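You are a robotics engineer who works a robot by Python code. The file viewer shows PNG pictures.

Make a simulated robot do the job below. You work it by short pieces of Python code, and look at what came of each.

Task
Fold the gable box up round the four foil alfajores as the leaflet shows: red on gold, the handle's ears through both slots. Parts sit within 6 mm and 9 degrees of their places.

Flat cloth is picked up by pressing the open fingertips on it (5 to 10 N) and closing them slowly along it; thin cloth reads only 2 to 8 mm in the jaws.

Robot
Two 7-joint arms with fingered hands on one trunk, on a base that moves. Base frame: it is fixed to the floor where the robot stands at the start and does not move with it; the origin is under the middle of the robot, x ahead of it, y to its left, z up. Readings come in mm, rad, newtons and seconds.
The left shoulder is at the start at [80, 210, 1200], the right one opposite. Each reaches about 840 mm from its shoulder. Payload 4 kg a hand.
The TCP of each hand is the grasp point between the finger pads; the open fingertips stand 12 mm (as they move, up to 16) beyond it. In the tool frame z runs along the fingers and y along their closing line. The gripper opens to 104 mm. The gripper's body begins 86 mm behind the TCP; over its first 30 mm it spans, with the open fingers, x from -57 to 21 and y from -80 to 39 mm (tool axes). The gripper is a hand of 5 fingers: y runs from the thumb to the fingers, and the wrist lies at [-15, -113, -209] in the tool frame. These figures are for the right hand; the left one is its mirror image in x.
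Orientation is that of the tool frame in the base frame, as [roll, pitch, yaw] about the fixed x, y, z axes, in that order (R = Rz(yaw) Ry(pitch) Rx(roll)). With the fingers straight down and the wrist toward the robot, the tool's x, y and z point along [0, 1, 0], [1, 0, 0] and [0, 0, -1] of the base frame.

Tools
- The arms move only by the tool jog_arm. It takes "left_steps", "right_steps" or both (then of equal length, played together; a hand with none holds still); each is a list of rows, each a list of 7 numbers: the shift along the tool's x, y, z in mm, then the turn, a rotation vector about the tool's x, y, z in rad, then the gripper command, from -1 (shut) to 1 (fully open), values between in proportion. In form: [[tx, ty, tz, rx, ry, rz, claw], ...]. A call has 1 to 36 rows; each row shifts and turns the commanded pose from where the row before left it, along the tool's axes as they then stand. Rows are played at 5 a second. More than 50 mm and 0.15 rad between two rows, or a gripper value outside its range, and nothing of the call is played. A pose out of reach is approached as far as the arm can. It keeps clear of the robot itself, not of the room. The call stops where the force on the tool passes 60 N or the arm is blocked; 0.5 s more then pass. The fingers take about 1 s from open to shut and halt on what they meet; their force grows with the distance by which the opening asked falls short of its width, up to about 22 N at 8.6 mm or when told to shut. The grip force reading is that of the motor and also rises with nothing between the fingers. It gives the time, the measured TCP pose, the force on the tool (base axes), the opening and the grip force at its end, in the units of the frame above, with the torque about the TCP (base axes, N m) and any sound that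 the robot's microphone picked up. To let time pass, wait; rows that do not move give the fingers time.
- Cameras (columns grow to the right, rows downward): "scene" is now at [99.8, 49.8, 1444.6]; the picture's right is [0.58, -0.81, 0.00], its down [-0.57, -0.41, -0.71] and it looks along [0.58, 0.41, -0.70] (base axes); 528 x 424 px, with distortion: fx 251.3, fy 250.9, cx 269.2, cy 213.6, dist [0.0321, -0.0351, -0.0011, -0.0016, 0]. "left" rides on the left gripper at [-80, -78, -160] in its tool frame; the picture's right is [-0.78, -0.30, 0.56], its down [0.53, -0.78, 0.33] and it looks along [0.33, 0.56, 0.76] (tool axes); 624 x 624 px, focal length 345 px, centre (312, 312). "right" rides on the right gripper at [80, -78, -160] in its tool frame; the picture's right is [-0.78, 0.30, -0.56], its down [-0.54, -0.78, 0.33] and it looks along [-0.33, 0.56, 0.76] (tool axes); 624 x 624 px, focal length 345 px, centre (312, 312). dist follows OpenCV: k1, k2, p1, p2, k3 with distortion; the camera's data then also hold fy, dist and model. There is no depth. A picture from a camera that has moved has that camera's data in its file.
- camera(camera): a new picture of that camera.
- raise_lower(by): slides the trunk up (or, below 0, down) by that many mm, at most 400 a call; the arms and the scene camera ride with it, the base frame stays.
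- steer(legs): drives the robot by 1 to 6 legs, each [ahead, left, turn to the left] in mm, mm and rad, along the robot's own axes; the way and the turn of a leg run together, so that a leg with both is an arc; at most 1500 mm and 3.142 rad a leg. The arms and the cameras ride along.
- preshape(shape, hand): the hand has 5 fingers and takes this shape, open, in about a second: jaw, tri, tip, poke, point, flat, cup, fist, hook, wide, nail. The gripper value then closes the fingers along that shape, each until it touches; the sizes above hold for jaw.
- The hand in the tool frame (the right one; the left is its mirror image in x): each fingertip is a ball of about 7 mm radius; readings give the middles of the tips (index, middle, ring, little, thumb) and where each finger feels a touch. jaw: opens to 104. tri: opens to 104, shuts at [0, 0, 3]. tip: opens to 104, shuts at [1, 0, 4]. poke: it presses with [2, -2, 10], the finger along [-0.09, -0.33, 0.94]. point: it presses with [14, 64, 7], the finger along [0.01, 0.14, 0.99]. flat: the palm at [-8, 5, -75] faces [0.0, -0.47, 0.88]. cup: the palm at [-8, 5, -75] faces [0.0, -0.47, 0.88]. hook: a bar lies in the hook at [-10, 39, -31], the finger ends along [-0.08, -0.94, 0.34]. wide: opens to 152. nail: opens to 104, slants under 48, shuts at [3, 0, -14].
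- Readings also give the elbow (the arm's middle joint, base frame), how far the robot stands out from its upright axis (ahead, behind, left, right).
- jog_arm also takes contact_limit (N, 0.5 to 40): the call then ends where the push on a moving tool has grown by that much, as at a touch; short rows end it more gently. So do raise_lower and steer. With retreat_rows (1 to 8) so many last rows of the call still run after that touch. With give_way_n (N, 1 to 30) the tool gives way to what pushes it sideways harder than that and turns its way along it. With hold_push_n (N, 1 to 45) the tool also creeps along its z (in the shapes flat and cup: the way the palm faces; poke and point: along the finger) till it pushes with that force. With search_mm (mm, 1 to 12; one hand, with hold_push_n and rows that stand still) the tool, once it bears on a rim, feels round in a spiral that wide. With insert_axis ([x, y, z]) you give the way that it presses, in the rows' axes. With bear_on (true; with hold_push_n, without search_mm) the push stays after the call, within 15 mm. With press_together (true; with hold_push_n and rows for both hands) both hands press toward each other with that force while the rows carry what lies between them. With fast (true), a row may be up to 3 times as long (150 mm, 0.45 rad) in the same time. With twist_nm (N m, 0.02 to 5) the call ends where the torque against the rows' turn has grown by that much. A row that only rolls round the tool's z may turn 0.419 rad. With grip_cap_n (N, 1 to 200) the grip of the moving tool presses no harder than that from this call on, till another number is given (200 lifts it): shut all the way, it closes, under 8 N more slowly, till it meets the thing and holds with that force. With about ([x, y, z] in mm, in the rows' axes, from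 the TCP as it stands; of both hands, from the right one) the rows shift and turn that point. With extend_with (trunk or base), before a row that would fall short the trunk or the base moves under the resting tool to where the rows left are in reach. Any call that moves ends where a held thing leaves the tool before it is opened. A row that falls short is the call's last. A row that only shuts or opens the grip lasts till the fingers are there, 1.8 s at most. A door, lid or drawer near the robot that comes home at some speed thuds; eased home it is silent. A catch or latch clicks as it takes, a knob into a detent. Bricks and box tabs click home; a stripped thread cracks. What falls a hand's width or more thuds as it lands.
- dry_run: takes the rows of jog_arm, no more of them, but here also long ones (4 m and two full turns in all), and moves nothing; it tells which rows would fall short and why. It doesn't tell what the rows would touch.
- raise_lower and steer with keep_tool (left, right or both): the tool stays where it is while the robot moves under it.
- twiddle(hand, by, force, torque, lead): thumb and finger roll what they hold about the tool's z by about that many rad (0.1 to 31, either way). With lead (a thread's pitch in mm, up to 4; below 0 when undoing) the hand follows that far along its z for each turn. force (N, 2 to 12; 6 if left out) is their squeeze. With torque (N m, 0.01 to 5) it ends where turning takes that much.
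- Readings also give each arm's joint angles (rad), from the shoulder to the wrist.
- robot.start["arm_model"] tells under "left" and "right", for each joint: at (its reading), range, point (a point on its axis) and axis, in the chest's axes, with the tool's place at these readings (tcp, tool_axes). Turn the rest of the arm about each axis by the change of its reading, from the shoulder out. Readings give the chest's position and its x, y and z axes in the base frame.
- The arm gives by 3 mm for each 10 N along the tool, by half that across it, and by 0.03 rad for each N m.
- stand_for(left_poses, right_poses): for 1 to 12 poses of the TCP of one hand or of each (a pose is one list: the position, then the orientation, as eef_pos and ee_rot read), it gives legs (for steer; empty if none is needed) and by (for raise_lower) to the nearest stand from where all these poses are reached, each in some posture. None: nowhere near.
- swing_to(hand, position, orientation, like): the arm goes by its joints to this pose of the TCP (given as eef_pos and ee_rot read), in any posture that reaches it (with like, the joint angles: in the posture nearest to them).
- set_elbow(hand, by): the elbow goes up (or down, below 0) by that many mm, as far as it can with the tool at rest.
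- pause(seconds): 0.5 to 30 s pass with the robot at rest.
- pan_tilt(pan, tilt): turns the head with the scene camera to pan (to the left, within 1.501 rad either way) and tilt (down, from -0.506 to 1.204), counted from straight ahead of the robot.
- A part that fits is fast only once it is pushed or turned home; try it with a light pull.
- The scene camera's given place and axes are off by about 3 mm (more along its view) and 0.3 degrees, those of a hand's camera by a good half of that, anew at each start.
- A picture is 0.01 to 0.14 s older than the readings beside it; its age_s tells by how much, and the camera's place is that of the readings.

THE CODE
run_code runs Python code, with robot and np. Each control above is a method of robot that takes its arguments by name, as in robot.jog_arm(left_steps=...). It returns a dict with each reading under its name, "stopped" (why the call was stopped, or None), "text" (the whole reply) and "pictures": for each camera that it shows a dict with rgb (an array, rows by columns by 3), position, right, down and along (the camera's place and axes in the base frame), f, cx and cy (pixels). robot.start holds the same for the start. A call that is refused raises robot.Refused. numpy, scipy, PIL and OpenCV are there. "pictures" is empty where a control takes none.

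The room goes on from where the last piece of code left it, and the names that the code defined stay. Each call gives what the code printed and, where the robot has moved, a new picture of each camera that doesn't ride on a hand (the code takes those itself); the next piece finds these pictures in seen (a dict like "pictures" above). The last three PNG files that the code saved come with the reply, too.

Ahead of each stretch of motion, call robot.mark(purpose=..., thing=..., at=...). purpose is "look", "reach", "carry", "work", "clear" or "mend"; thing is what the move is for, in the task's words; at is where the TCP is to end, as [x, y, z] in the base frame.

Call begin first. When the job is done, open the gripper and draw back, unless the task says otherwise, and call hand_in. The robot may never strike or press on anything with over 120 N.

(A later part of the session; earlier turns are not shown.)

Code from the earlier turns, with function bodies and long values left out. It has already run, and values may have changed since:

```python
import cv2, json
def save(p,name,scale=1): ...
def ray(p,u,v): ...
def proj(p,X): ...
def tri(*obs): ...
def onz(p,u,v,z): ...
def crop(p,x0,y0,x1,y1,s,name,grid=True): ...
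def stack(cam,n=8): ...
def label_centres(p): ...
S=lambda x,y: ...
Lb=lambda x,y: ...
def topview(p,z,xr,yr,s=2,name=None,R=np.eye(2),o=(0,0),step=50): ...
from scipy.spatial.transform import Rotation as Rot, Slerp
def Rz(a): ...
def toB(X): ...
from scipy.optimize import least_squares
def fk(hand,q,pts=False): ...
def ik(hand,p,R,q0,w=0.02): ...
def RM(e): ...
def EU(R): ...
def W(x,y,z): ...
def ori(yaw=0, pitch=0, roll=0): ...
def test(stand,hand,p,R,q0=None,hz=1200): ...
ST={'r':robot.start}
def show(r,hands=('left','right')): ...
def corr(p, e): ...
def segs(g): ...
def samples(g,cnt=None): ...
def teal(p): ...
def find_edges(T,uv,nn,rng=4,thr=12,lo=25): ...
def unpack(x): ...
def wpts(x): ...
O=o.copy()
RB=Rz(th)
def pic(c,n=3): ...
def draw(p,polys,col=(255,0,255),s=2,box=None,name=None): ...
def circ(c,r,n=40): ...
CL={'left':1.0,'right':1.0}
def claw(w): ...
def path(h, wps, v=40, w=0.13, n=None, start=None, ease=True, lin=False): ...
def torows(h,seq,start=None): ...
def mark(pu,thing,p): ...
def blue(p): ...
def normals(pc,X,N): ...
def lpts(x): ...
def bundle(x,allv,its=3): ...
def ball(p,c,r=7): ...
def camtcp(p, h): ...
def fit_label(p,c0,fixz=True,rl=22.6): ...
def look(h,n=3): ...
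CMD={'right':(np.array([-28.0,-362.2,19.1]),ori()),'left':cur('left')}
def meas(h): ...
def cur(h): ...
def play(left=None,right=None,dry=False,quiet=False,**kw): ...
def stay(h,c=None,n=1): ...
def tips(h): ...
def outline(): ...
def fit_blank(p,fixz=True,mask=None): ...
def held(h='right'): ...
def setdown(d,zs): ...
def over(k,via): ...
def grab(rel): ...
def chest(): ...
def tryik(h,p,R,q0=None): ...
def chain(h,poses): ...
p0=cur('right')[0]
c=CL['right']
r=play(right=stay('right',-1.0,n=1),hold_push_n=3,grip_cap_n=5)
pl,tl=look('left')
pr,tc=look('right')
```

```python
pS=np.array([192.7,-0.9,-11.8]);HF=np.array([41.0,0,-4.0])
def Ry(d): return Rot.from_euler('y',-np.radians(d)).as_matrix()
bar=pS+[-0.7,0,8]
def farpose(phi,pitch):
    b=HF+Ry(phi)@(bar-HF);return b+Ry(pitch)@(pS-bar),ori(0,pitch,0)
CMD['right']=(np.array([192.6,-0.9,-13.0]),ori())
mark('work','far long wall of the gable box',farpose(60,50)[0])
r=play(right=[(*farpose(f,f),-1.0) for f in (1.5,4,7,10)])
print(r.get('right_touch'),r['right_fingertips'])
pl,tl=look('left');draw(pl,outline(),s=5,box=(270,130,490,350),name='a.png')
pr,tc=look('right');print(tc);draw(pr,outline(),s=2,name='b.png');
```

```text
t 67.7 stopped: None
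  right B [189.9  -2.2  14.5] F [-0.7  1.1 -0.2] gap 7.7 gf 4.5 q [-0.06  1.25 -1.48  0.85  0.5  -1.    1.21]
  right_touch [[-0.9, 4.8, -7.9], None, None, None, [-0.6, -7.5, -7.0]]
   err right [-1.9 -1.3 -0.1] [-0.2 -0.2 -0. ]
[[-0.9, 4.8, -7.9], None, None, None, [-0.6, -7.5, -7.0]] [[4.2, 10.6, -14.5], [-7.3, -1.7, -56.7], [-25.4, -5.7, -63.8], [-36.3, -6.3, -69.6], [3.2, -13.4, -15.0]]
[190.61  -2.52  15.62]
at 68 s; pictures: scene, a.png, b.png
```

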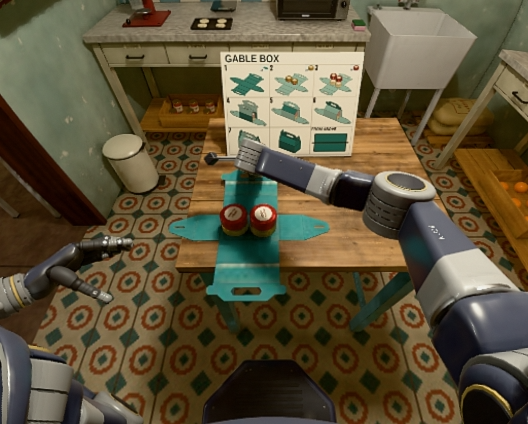

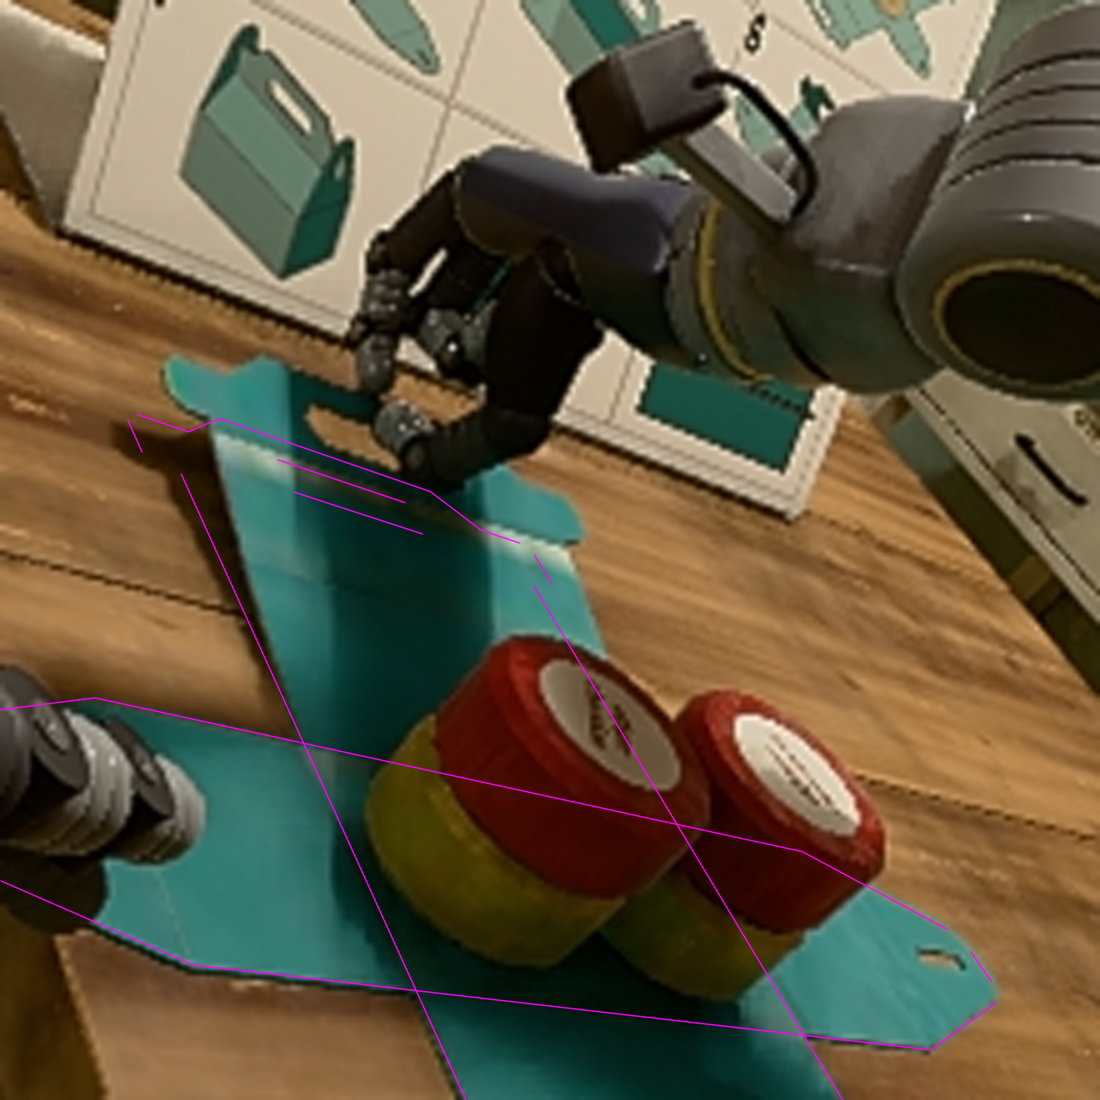

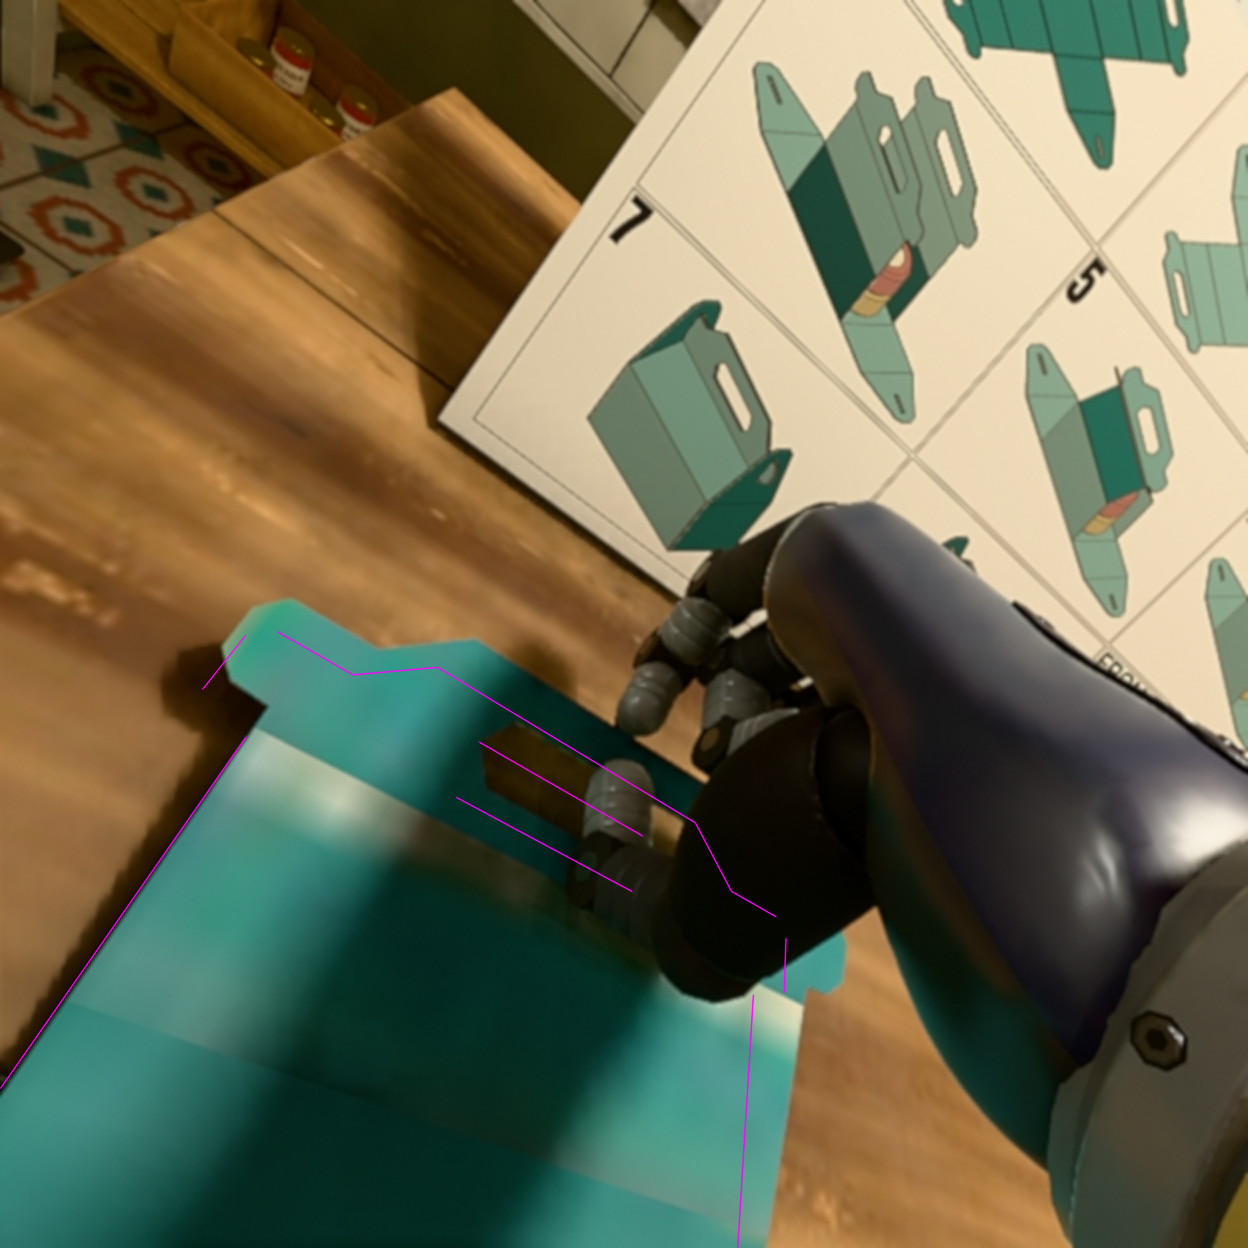

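```python
play(right=[(*farpose(f,f),-1.0) for f in np.arange(14,78,4)],dry=True)
r=play(right=[(*farpose(f,f),-1.0) for f in (13,17,22,27,32,37,42,45)])
print(r.get('right_touch'),r['right_fingertips'])
pl,tl=look('left');draw(pl,outline(),s=4,box=(270,130,530,470),name='a.png')
pr,tc=look('right');print(tc);draw(pr,outline(),s=1.5,name='b.png');
print(fit_blank(pl,mask=lambda P:(P[:,0]<43)))
```

```text
every row is in reach
right fingertips at the last pose, as now bent (base frame): [[583.0, 581.0, 1018.0], [544.0, 555.0, 1018.0], [542.0, 537.0, 1016.0], [542.0, 524.0, 1018.0], [576.0, 578.0, 996.0]]
t 69.7 stopped: None
  right B [155.7  -1.8  98.4] F [-0.   1.5 -1.1] gap 7.7 gf 4.7 q [ 0.09  1.19 -1.72  1.33 -0.26 -1.29  1.77]
  right_touch [[-1.0, 5.5, -7.5], None, None, None, [-1.1, -8.5, -7.8]]
   err right [ 1.9 -0.9  0.7] [0.1 0.2 0. ]
[[-1.0, 5.5, -7.5], None, None, None, [-1.1, -8.5, -7.8]] [[4.2, 10.6, -14.5], [-7.3, -1.7, -56.7], [-25.4, -5.7, -63.8], [-36.3, -6.3, -69.6], [3.2, -13.1, -13.8]]
[154.61  -1.51  99.74]
(array([-0.69,  1.15,  0.26,  0.  ]), 158, 0.19)
at 70 s; pictures: scene, a.png, b.png
```

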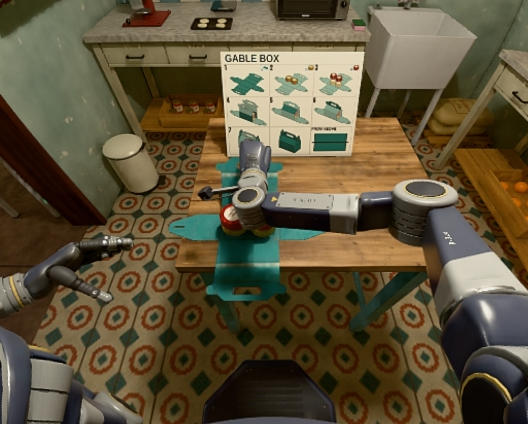

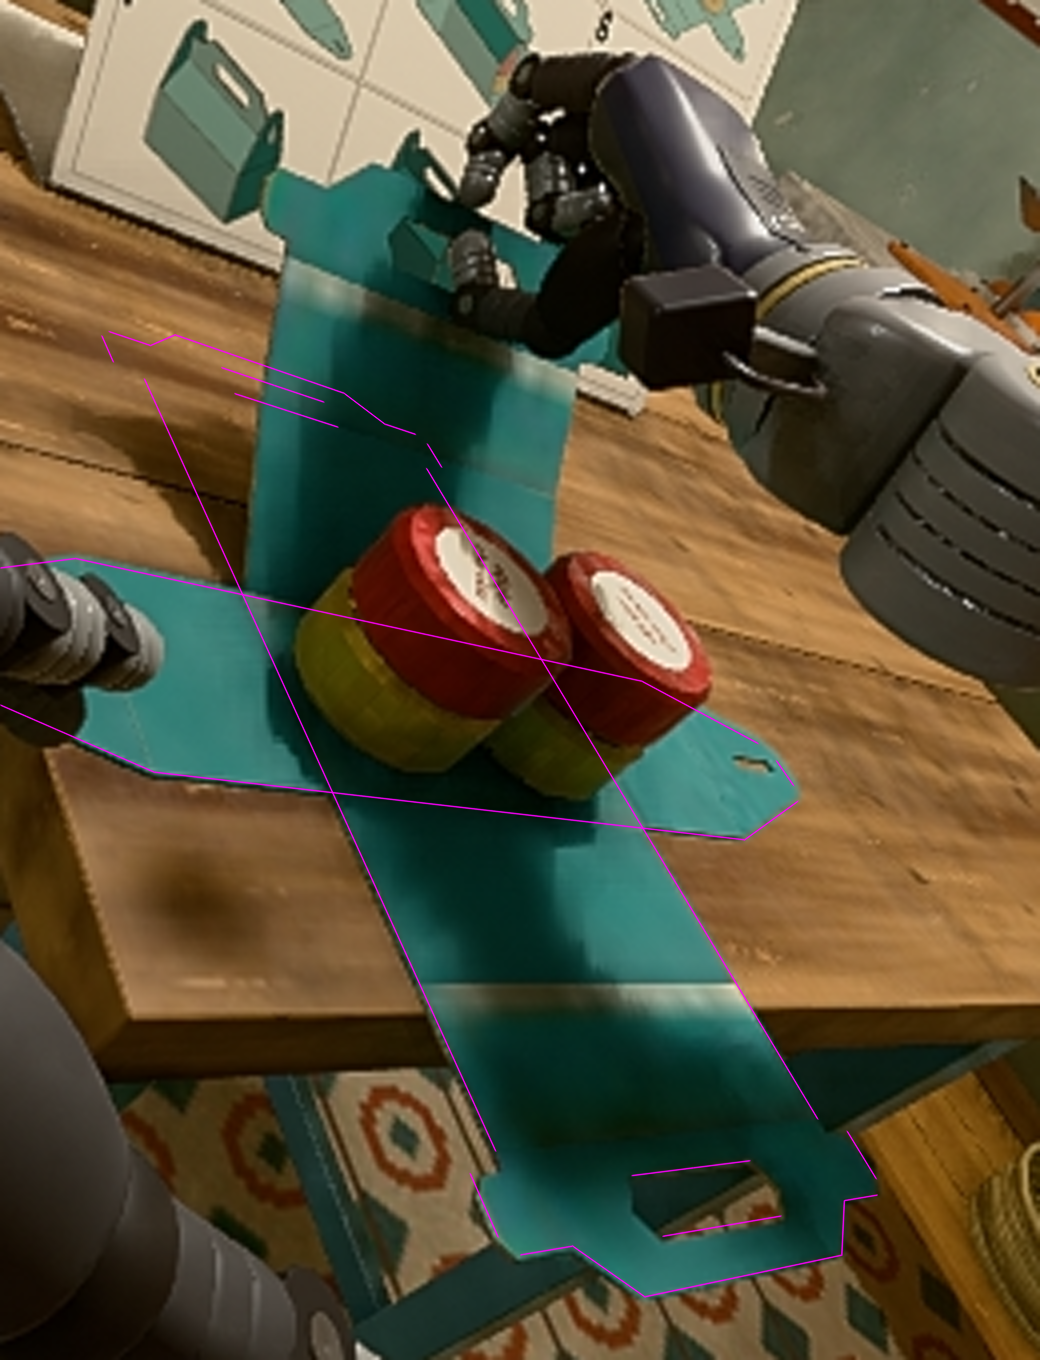

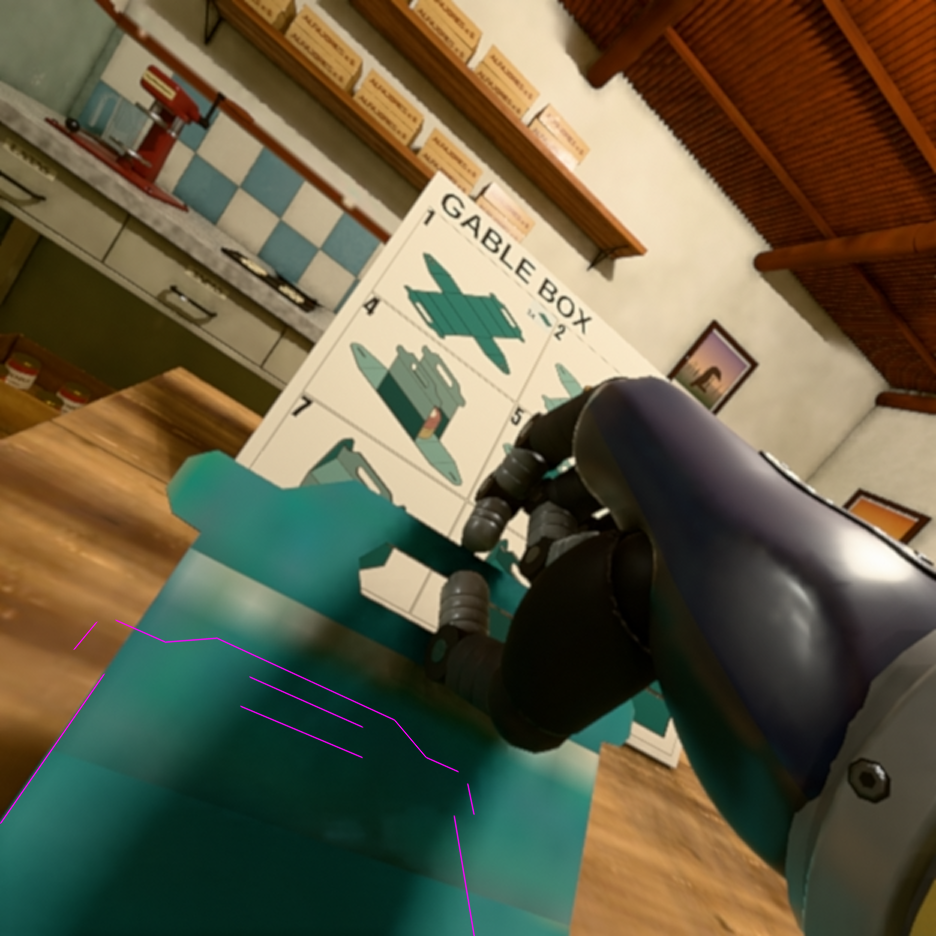

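```python
# articulated model of the box: s = x,y,z,yaw, far(wall,roof,handle), near(...), left end, right end (absolute panel angles, degrees)
DIM=dict(a=42.2,b=78.4,be=79.4,H=65.6,r=49.0)
HP=[(0,78.4),(5.6,78.4),(5.6,86),(10.6,91.3),(22.8,91.3),(28,86),(28,66.1),(43.2,48.1)]
HOLE=[(12.3,30.3),(20.8,36.3),(29.4,30.3)]
EP=[(42.2,0),(42.2,66.2),(16.3,132),(8,138.3)]
def sym(Pl): return list(Pl)+[(u,-v) for u,v in Pl[::-1]]
def panels(s):
    a,b,be,H,rr=[DIM[k] for k in ('a','b','be','H','r')];out={}
    for nm,sg,an in (('F',1,s[4:7]),('N',-1,s[7:10])):
        o=np.array([sg*a,0,0.]);Y=np.array([0,1.,0])
        for k,(ln,poly) in enumerate(((H,[(0,b),(H,b)]),(rr,[(0,b),(rr,b)]),(0,HP))):
            d=np.array([sg*np.cos(np.radians(an[k])),0,np.sin(np.radians(an[k]))])
            out[nm+'wrh'[k]]=np.array([o+u*d+v*Y for u,v in sym(poly)])
            if k==2: out[nm+'hole']=np.array([o+u*d+v*Y for u,v in sym(HOLE)])
            o=o+ln*d
    for nm,sg,an in (('L',1,s[10]),('R',-1,s[11])):
        o=np.array([0,sg*be,0.]);d=np.array([0,sg*np.cos(np.radians(an)),np.sin(np.radians(an))]);X=np.array([1.,0,0])
        out[nm]=np.array([o+v*d+u*X for u,v in EP+[(-u,v) for u,v in EP[::-1]]])
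        out[nm+'slot']=np.array([o+v*d+u*X for u,v in ((3,96.7),(3,124.2),(-3,124.2),(-3,96.7))])
    R=Rz(np.radians(s[3]));return {k:v@R.T+s[:3] for k,v in out.items()}
def wire(s): return [np.vstack([v,v[:1]]) for v in panels(np.array(s,float)).values()]
r=play(right=[(*farpose(f,min(f,f-(f-60)*0.15)),-1.0) for f in (48,52,57,62,67,71,74,75.5)])
print(r.get('right_touch'))
pl,tl=look('left');SB=np.array([-1,0.5,-1.5,0.2,75,75,75,0,0,0,0,0.]);draw(pl,wire(SB),s=4,box=(270,130,560,470),name='a.png')
mark('clear','far long wall of the gable box',cur('right')[0])
r=play(right=stay('right',claw(22),2));print(r.get('right_touch'))
pl,tl=look('left');draw(pl,wire(SB),s=4,box=(270,130,560,470),name='b.png');
```

```text
t 71.6 stopped: None
  right B [ 87.9  -0.7 140.5] F [ 1.1 -0.8  1. ] gap 7.8 gf 5.0 q [ 0.05  1.1  -1.96  1.4  -0.78 -1.68  1.98]
  right_touch [[-1.5, 4.0, -8.5], None, None, None, [-1.5, -7.9, -7.7]]
   err right [ 1.4  0.2 -0. ] [-0.1  0.3  0.4]
[[-1.5, 4.0, -8.5], None, None, None, [-1.5, -7.9, -7.7]]
t 73.0 stopped: None
  right B [ 88.   -0.7 140.2] F [0.1 0.2 0.2] gap 22.3 gf 0.0 q [ 0.05  1.1  -1.96  1.4  -0.77 -1.68  1.98]
   err right [ 1.2  0.1 -0.3] [-0.1  0.4  0.3]
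None
at 73 s; pictures: scene, a.png, b.png
```

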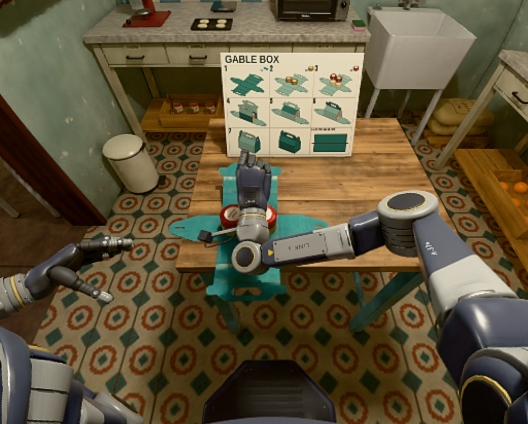

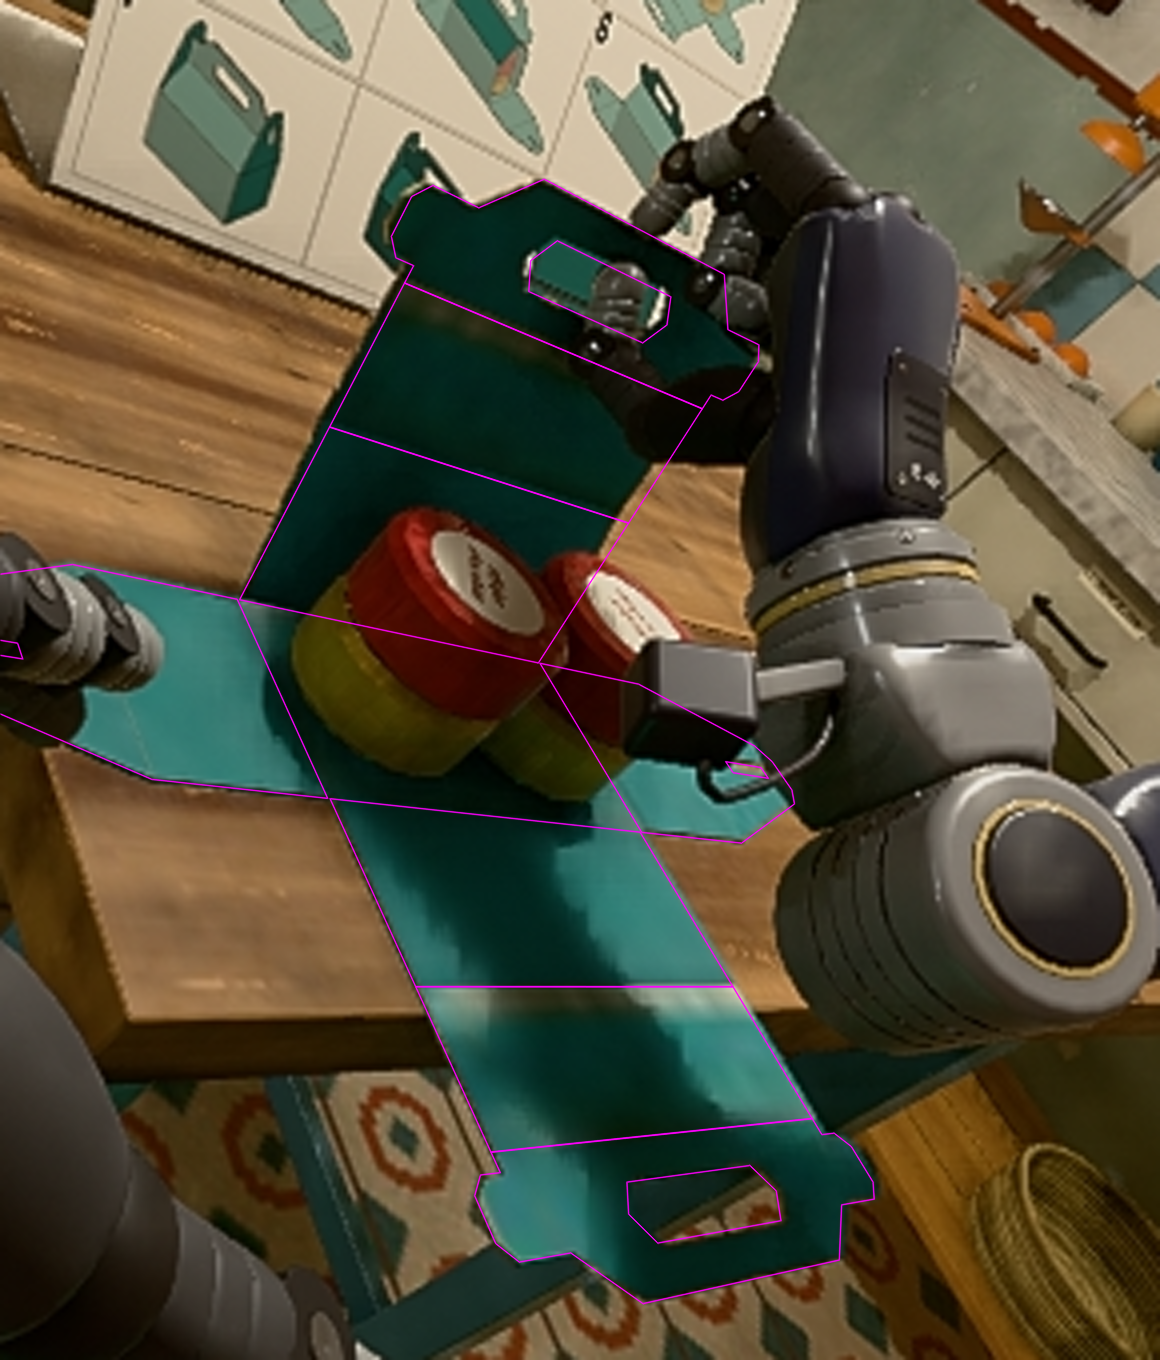

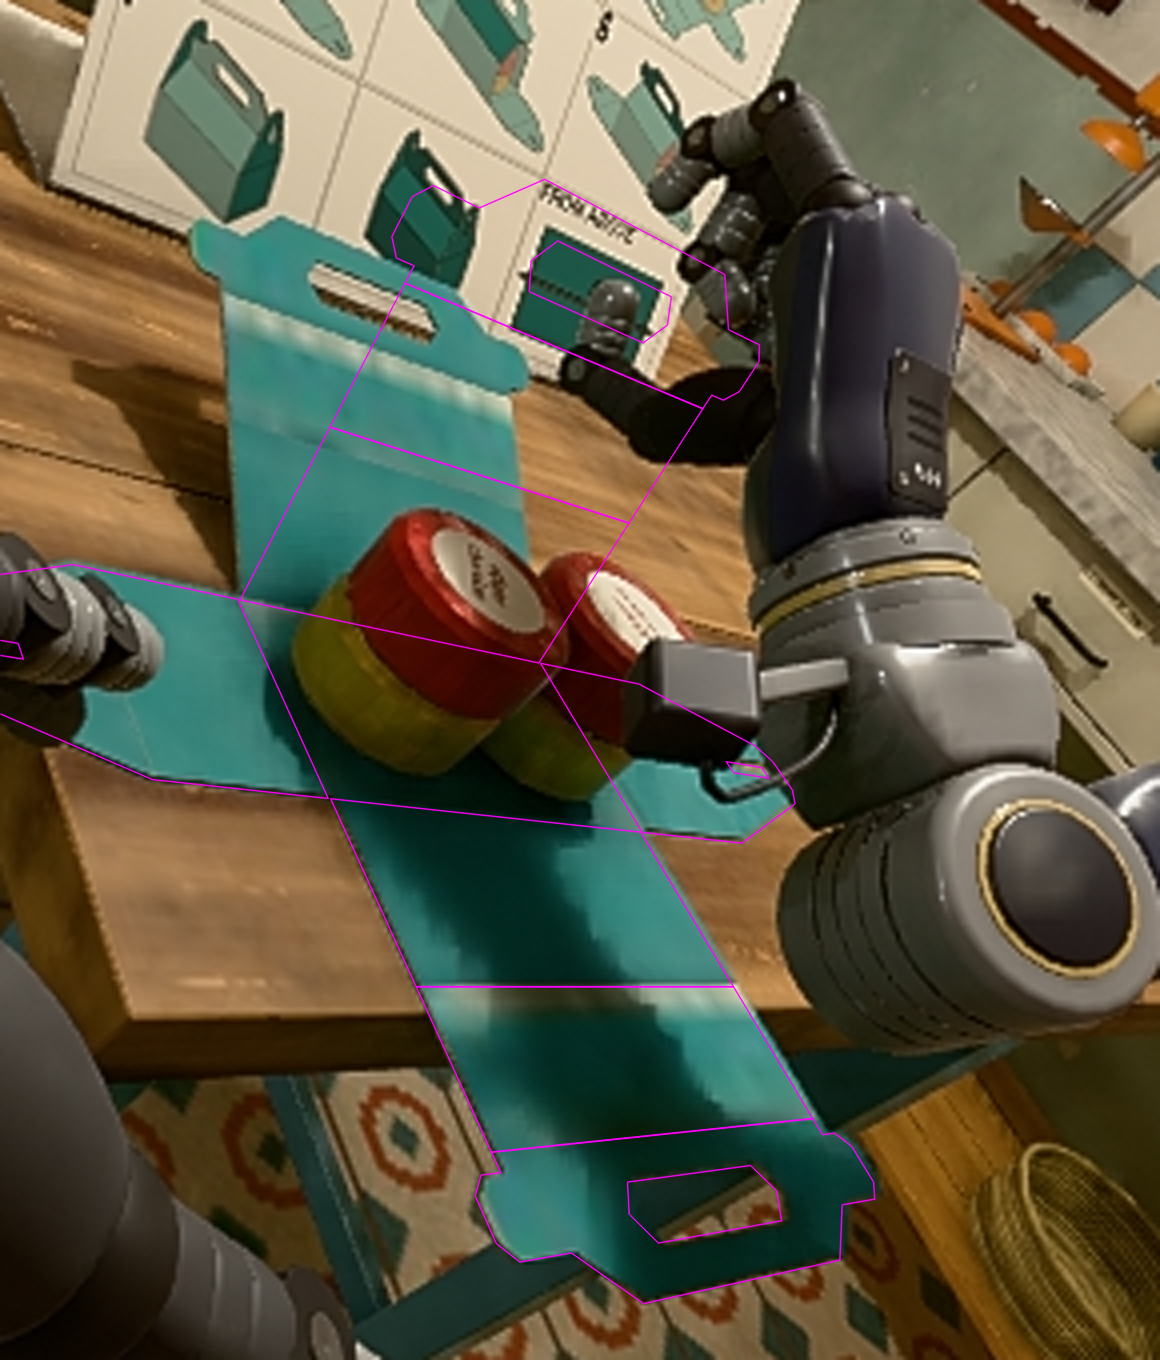

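```python
def chroma(p):
    a=p['rgb'].astype(float);return 100*((a[...,1]+a[...,2])/2-a[...,0])/(a.sum(2)/3+25)
def esamp(s,cnt=None):
    Pn=panels(np.array(s,float));X=[];T=[];N=[];K=[];c2=[];j=0
    for k,V in Pn.items():
        hole='hole' in k or 'slot' in k;c=V.mean(0);nn=np.cross(V[1]-V[0],V[2]-V[1]);
        nn=np.sum([np.cross(V[i]-c,V[(i+1)%len(V)]-c) for i in range(len(V))],0);nn/=np.linalg.norm(nn)
        for i in range(len(V)):
            p,q=V[i],V[(i+1)%len(V)];L=np.linalg.norm(q-p);m=cnt[j] if cnt else int(L/4);c2.append(m);j+=1
            if m==0: continue
            t=(q-p)/L;n=np.cross(t,nn)*(-1 if hole else 1)
            u=(np.arange(m)+1)/(m+1);X.append(p+np.outer(u,q-p));T.append(np.tile(t,(m,1)));N.append(np.tile(n,(m,1)));K+=[k]*m
    return np.vstack(X),np.vstack(T),np.vstack(N),np.array(K),c2
def sil(p,s):
    m=np.zeros(p['rgb'].shape[:2],np.uint8);Pn=panels(np.array(s,float));a,b=DIM['a'],DIM['be']
    Pn['floor']=np.array([[a,b,0],[a,-b,0],[-a,-b,0],[-a,b,0]])@Rz(np.radians(s[3])).T+s[:3]
    def pl(V): return (np.clip(proj(p,O+V@RB.T),-2000,3000)*16).round().astype(np.int32)
    for k,V in Pn.items():
        if 'hole' in k or 'slot' in k or ((O+V@RB.T-p['position'])@p['along']).min()<5: continue
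        t=np.zeros_like(m);cv2.fillPoly(t,[pl(V)],1,8,4)
        for hk in (k+'ole',k+'slot'):
            if hk in Pn: cv2.fillPoly(t,[pl(Pn[hk])],0,8,4)
        m|=t
    return m
def fit_box(ps,s0,free,rngs=(8,4,2),sig=None,verbose=True):
    s=np.array(s0,float);cnt=esamp(s)[4];Cs=[chroma(p) for p in ps];s00=s.copy();free=list(free)
    sg=np.array([5,5,2,3]+[15]*8,float) if sig is None else np.array(sig,float)
    for rng in rngs:
        X,T,N,K,_=esamp(s,cnt);obs=[]
        for p,Cc in zip(ps,Cs):
            Xw=O+X@RB.T;uv=proj(p,Xw);tv=proj(p,Xw+T@RB.T)-uv;nv=proj(p,Xw+N@RB.T)-uv
            nn=np.c_[-tv[:,1],tv[:,0]];nn/=np.linalg.norm(nn,axis=1)[:,None]+1e-9;nn*=np.sign((nn*nv).sum(1))[:,None]
            m=sil(p,s);q=np.clip((uv+2.2*nn).round().astype(int),0,[m.shape[1]-1,m.shape[0]-1]);vis=(m[q[:,1],q[:,0]]==0)&((Xw-p['position'])@p['along']>30)
            e=uv.copy();ok=np.zeros(len(uv),bool);e[vis],ok[vis]=find_edges(Cc,uv[vis],nn[vis],rng,thr=10,lo=22);obs.append((e,nn,ok))
        def res(v,parts=False):
            t=s.copy();t[free]=v;Xw=O+esamp(t,cnt)[0]@RB.T
            R=[((proj(p,Xw[ok])-e[ok])*nn[ok]).sum(1) for p,(e,nn,ok) in zip(ps,obs)]
            return R if parts else np.concatenate(R+[(v-s00[free])/sg[free]])
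        o=least_squares(res,s[free],loss='cauchy',f_scale=0.7);s[free]=o.x
    if verbose: print('fit',s.round(1),[(len(r),round(float(np.median(abs(r))),2)) for r in res(o.x,True) if len(r)])
    return s
ps,_=look('scene');pl,tl=look('left')
SB=fit_box([pl,ps],[-1,0.5,-1.5,0.2,37,37,37,0,0,0,0,0.],range(10))
draw(pl,wire(SB),s=4,box=(270,130,560,470),name='a.png')
IDX=np.array([-14,64,0.]) # left index tip's middle in shape point
def tcp_for(pt,R,off): return np.array(pt,float)-RB.T@R@np.array(off,float)
def nearpt(phi,rad=105,y=56,d=8.5): 
    f=np.radians(phi);return np.array([-43.2-rad*np.cos(f)-d*np.sin(f),y,-2+rad*np.sin(f)-d*np.cos(f)])
for a in [(0,0,-68),(15,0,-65),(0,15,-60),(10,10,-55)]:
    R=ori(*a);seq=[(tcp_for(nearpt(-8,y=130),R,IDX),R,1.)]+[(tcp_for(nearpt(f),R,IDX),R,1.) for f in (-8,20,45,70,92)]
    print(a,robot.dry_run(left_steps=torows('left',seq))['text'].split('left fingertips')[0])
```

```text
fit [-0.6  1.2 -0.7  0.4 26.6 27.7 24.9  1.2  0.7 -0.5  0.   0. ] [(331, 0.35), (312, 0.24)]
(0, 0, -68) left hand would fall short: row 1, 2, 3, 4 (row 1: joint 1, 6 at its end (1 is at the shoulder); short by 147.0 mm and 0.0 rad; another posture of the arm reaches the last pose; with extend_with the robot looks for a place from which the rows are in reach)

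(15, 0, -65) left hand would fall short: row 1, 2, 3 (row 1: joint 1, 6 at its end (1 is at the shoulder); short by 158.0 mm and 0.209 rad; another posture of the arm reaches the last pose; with extend_with the robot looks for a place from which the rows are in reach)

(0, 15, -60) left hand would fall short: row 1, 2, 3, 4 (row 1: joint 1, 6 at its end (1 is at the shoulder); short by 152.0 mm and 0.244 rad; another posture of the arm reaches the last pose; with extend_with the robot looks for a place from which the rows are in reach)

(10, 10, -55) left hand would fall short: row 1, 2, 3 (row 1: joint 1, 6 at its end (1 is at the shoulder); short by 157.0 mm and 0.279 rad; another posture of the arm reaches the last pose; with extend_with the robot looks for a place from which the rows are in reach)
at 73 s; pictures: scene, a.png
```

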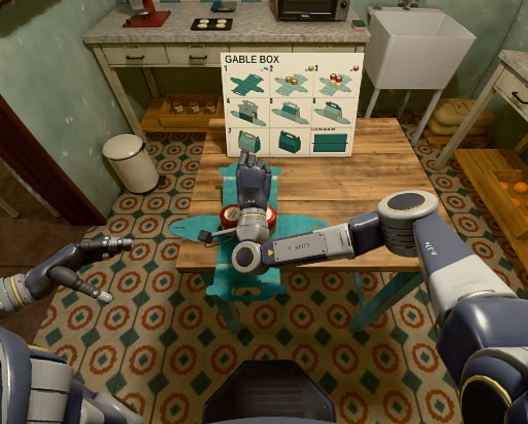

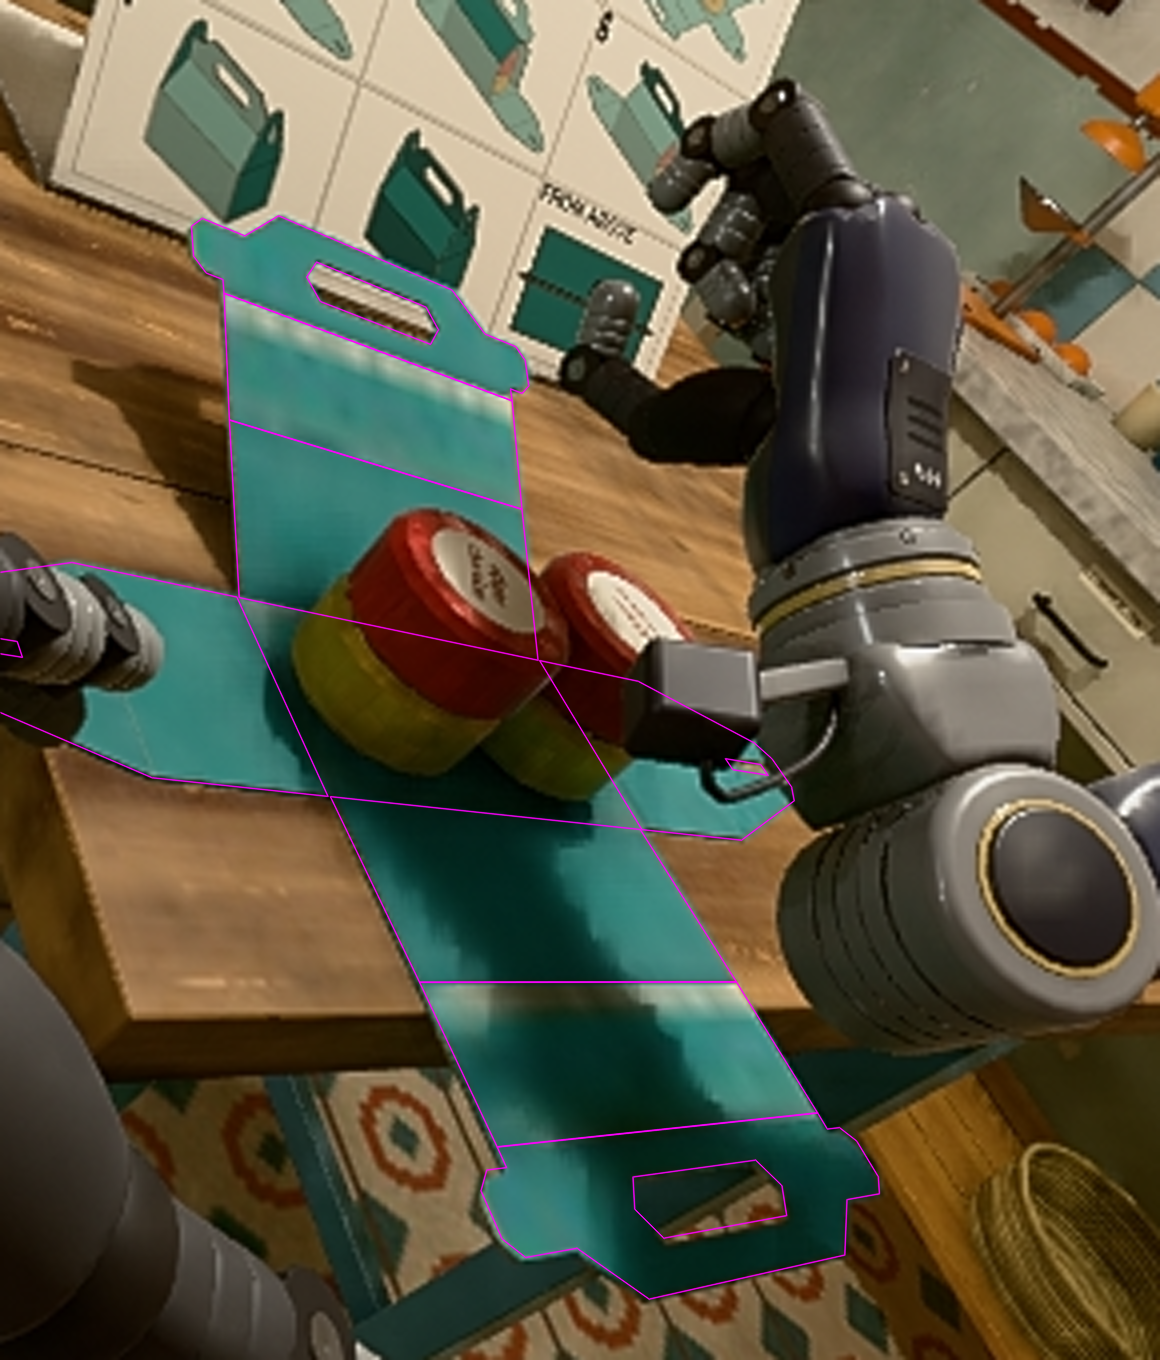

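```python
def dr(h,seq,full=False):
    t=robot.dry_run(**{h+'_steps':torows(h,seq)})['text'];t=t.split(h+' fingertips')[0].strip()
    return t if full else t[:110]
res=[]
for nm,off,fd,rad in (('closed',[-6,7,4],[0,-.2,1],120),('point',IDX,[0,.14,1],105)):
  for a in [(0,0,-55),(0,0,-45),(30,0,-60),(30,0,-75),(45,0,-70),(0,30,-55),(0,45,-45),(0,45,-60),(0,60,-45),(-20,45,-30),(-30,60,-20),(-45,60,0),(20,20,-60),(20,-20,-60)]:
    R=ori(*a);f=RB.T@R@np.array(fd)/np.linalg.norm(fd)
    seq=[(tcp_for(nearpt(-8,rad,y=130),R,off),R,1.)]+[(tcp_for(nearpt(f_,rad),R,off),R,1.) for f_ in (-8,20,45,70,92)]
    print(nm,a,'elev',round(np.degrees(np.arcsin(f[2]))),'az',round(np.degrees(np.arctan2(f[1],f[0]))),'wrist',(seq[1][0]+RB.T@R@[15,-113,-209]).round(),dr('left',seq))
```

```text
closed (0, 0, -55) elev -34 az -104 wrist [-281.  243.   78.] every row is in reach
closed (0, 0, -45) elev -44 az -106 wrist [-281.  221.  109.] every row is in reach
closed (30, 0, -60) elev -29 az -73 wrist [-362.  165.   61.] left hand would fall short: row 5, 6 (row 5: the arm would meet the other arm; short by 20.0 mm and 0.0 rad; t
closed (30, 0, -75) elev -15 az -72 wrist [-370.  179.    8.] left hand would fall short: row 5, 6 (row 5: the arm would meet the other arm; short by 23.0 mm and 0.0 rad; t
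closed (45, 0, -70) elev -20 az -57 wrist [-392.  118.   26.] left hand would fall short: row 3, 4, 5, 6 (row 3: the arm would meet the robot's body; short by 15.0 mm and 0
closed (0, 30, -55) elev -36 az -82 wrist [-317.  243.    4.] every row is in reach
closed (0, 45, -45) elev -39 az -63 wrist [-342.  221.  -16.] every row is in reach
closed (0, 45, -60) elev -29 az -76 wrist [-308.  251.  -50.] every row is in reach
closed (0, 60, -45) elev -31 az -54 wrist [-338.  221.  -63.] every row is in reach
closed (-20, 45, -30) elev -48 az -67 wrist [-314.  244.   11.] every row is in reach
closed (-30, 60, -20) elev -39 az -56 wrist [-311.  250.  -35.] every row is in reach
closed (-45, 60, 0) elev -41 az -45 wrist [-319.  244.  -25.] every row is in reach
closed (20, 20, -60) elev -32 az -71 wrist [-362.  190.   15.] every row is in reach
closed (20, -20, -60) elev -23 az -93 wrist [-305.  211.   97.] every row is in reach
point (0, 0, -55) elev -35 az -80 wrist [-323.  244.   71.] left hand would fall short: row 1, 2, 3, 4 (row 1: joint 1, 6 at its end (1 is at the shoulder); short by 143.
point (0, 0, -45) elev -44 az -79 wrist [-323.  224.  102.] left hand would fall short: row 1, 2, 3, 4 (row 1: joint 1, 6 at its end (1 is at the shoulder); short by 140.
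point (30, 0, -60) elev -30 az -51 wrist [-397.  137.   54.] left hand would fall short: row 1, 3, 4, 5, 6 (row 1: joint 1, 6 at its end (1 is at the shoulder); short by 1
point (30, 0, -75) elev -15 az -52 wrist [-404.  149.    1.] left hand would fall short: row 1, 6 (row 1: joint 1, 6 at its end (1 is at the shoulder); short by 170.0 mm a
point (45, 0, -70) elev -20 az -37 wrist [-417.   77.   19.] left hand would fall short: row 3, 4, 5, 6 (row 3: joint 1, 2 at its end (1 is at the shoulder); short by 49.0
point (0, 30, -55) elev -25 az -64 wrist [-347.  244.  -30.] left hand would fall short: row 1 (row 1: joint 1, 6 at its end (1 is at the shoulder); short by 152.0 mm and 
point (0, 45, -45) elev -23 az -50 wrist [-361.  224.  -60.] every row is in reach
point (0, 45, -60) elev -15 az -62 wrist [-327.  251.  -94.] left hand would fall short: row 1 (row 1: joint 1, 6 at its end (1 is at the shoulder); short by 149.0 mm and 
point (0, 60, -45) elev -13 az -46 wrist [-345.  224. -115.] every row is in reach
point (-20, 45, -30) elev -31 az -55 wrist [-330.  261.  -32.] every row is in reach
point (-30, 60, -20) elev -20 az -51 wrist [-313.  267.  -85.] every row is in reach
point (-45, 60, 0) elev -22 az -45 wrist [-316.  267.  -74.] every row is in reach
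point (20, 20, -60) elev -25 az -51 wrist [-395.  174.  -11.] left hand would fall short: row 1 (row 1: joint 1, 6 at its end (1 is at the shoulder); short by 167.0 mm and 
point (20, -20, -60) elev -31 az -73 wrist [-344.  192.  110.] left hand would fall short: row 1, 2, 3, 4 (row 1: joint 1, 6 at its end (1 is at the shoulder); short by 148.
at 73 s; pictures: scene
```

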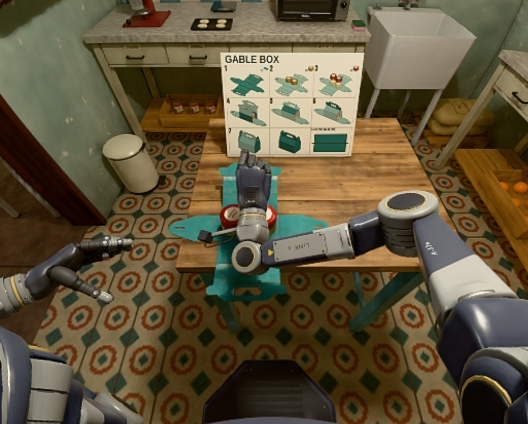

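```python
RL=ori(0,45,-45)
mark('reach','long walls of the gable box',[142,50,48])
r=robot.preshape(shape='jaw',hand='right');ST['r']=r;CL['right']=1.0
r=robot.preshape(shape='point',hand='left');show(r);CL['left']=1.0
print(r['left_fingertips'],r['right_fingertips'])
IDX=np.array(r['left_fingertips'][0])
sr=path('right',[([125,25,150],ori(0,35,0)),([146,48,110],ori(0,5,0)),([142,50,48],ori())],v=30,w=0.12)
Rm=ori(0,30,-52)
sl=path('left',[(tcp_for([-150,205,40],Rm,IDX),Rm),(tcp_for([-149,130,-22],RL,IDX),RL),(tcp_for([-148,62,-34],RL,IDX),RL)],n=len(sr))
print(len(sr));play(left=sl,right=sr,dry=True)
```

```text
t 75.6 stopped: None
  left B [-170.9  248.7  100. ] F [-0.1 -0.2  0.5] gap 0.0 gf 0.1 q [ 1.69  0.24 -0.62  1.73  1.53 -2.    0.01]
  right B [ 88.   -0.7 140.2] F [ 0.4  0.3 -0.1] gap 102.5 gf 0.0 q [ 0.05  1.1  -1.96  1.4  -0.77 -1.68  1.98]
[[-13.9, 66.5, -2.0], [9.8, -6.8, -56.3], [24.7, -10.8, -58.7], [38.3, -10.9, -63.5], [-17.9, 33.8, -27.5]] [[6.2, 57.1, 2.5], [-11.2, 59.0, 4.7], [-28.4, 60.4, 0.1], [-43.5, 56.2, -18.7], [-0.2, -60.5, 2.1]]
14
left hand would fall short: row 3, 4, 5, 6, 7, 8, 9, 10, 11, 12, 13 (row 3: joint 1, 6 at its end (1 is at the shoulder); short by 10.0 mm and 0.052 rad; another posture of the arm reaches the last pose; with extend_with the robot looks for a place from which the rows are in reach)
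left fingertips at the last pose, as now bent (base frame): [[347.0, 562.0, 830.0], [266.0, 592.0, 793.0], [266.0, 605.0, 785.0], [265.0, 618.0, 780.0], [306.0, 564.0, 822.0]]
right fingertips at the last pose, as now bent (base frame): [[677.0, 670.0, 910.0], [684.0, 655.0, 909.0], [691.0, 639.0, 913.0], [693.0, 623.0, 932.0], [568.0, 626.0, 911.0]]
at 76 s; pictures: scene
```

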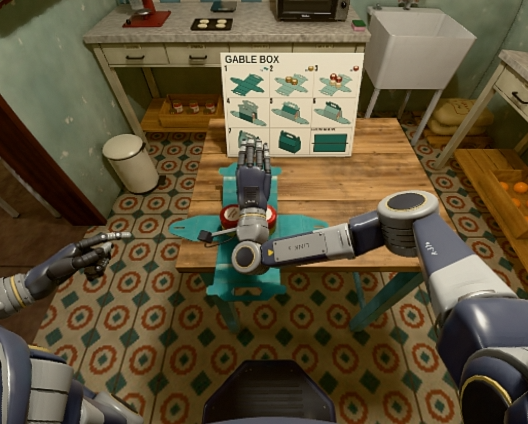

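```python
for RLa,v1,v2 in [((0,45,-45),[-135,170,85],[-149,120,10]),((0,50,-42),[-130,170,85],[-149,118,10]),((5,50,-42),[-130,170,85],[-149,118,10]),((0,55,-38),[-130,170,85],[-149,118,10])]:
    RL=ori(*RLa);Rm=ori(RLa[0],RLa[1]-8,RLa[2]-4)
    sl=path('left',[(tcp_for(v1,Rm,IDX),Rm),(tcp_for(v2,RL,IDX),RL),(tcp_for([-149,108,-26],RL,IDX),RL),(tcp_for([-148,62,-34],RL,IDX),RL)],n=len(sr))
    print(RLa,dr('left',sl,True),np.abs(np.array(torows('left',sl))).max(0))
```

```text
(0, 45, -45) every row is in reach [14.95 23.33 28.61  0.05  0.05  0.08  1.  ]
(0, 50, -42) every row is in reach [16.55 27.43 28.59  0.06  0.05  0.09  1.  ]
(5, 50, -42) every row is in reach [17.71 29.02 27.42  0.07  0.06  0.08  1.  ]
(0, 55, -38) every row is in reach [18.35 30.99 28.28  0.06  0.06  0.09  1.  ]
at 76 s; pictures: scene
```

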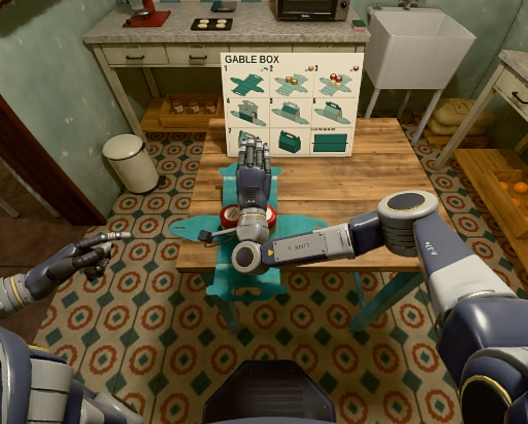

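```python
RL=ori(0,50,-42);Rm=ori(0,42,-46)
sl=path('left',[(tcp_for([-130,170,85],Rm,IDX),Rm),(tcp_for([-149,120,10],RL,IDX),RL),(tcp_for([-149,110,-30],RL,IDX),RL),(tcp_for([-148,62,-37],RL,IDX),RL)],n=len(sr))
play(left=sl,right=sr,dry=True)
r=play(left=sl,right=sr);print(tips('right'),tips('left')[[0,4]],r.get('right_touch'),r.get('left_touch'))
def survey(s0,free,cams=('left','right','scene'),**kw):
    V={c:look(c)[0] for c in cams};s=fit_box(list(V.values()),s0,free,**kw);return s,V
def sheet(V,s,extra=[],sb=(150,130,370,320)):
    for c,n in zip(('left','right'),('a.png','b.png')):
        if c in V: draw(V[c],wire(s)+extra,s=2,name=n)
    if 'scene' in V: draw(V['scene'],wire(s)+extra,s=5,box=sb,name='c.png')
SB,V=survey(SB,range(10));sheet(V,SB)
```

```text
every row is in reach
left fingertips at the last pose, as now bent (base frame): [[347.0, 562.0, 827.0], [268.0, 592.0, 787.0], [267.0, 605.0, 779.0], [267.0, 618.0, 775.0], [307.0, 563.0, 816.0]]
right fingertips at the last pose, as now bent (base frame): [[677.0, 670.0, 910.0], [684.0, 655.0, 909.0], [691.0, 639.0, 913.0], [693.0, 623.0, 932.0], [568.0, 626.0, 911.0]]
t 79.5 stopped: None
  left B [-182.4   70.9  -94.7] F [ 0.4  0.9 -0.2] gap 0.0 gf 0.0 q [ 1.22 -0.53 -0.06  1.42  1.51 -1.72 -1.81]
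  right B [142.   48.8  48.1] F [ 0.1  0.1 -0.7] gap 102.5 gf 0.1 q [-0.19  1.28 -1.28  0.84  0.6  -1.25  1.08]
   err left [ 0.1 -0.1  0.2] [ 0.1  0.  -0. ]
   err right [-0.  -1.2  0.1] [ 0.1 -0.2 -0.2]
[[199.09  54.81  45.86]
 [200.94  37.41  43.65]
 [202.27  20.2   48.23]
 [197.95   5.09  67.  ]
 [ 82.37  49.49  45.73]] [[-148.82   60.9   -40.87]
 [-186.75   75.87  -50.64]] None None
fit [-2.2 -0.6  0.3  0.2 25.8 25.5 31.1  4.9 -6.3 -1.4  0.   0. ] [(67, 0.43), (72, 0.34), (372, 0.4)]
at 80 s; pictures: scene, a.png, b.png, c.png
```

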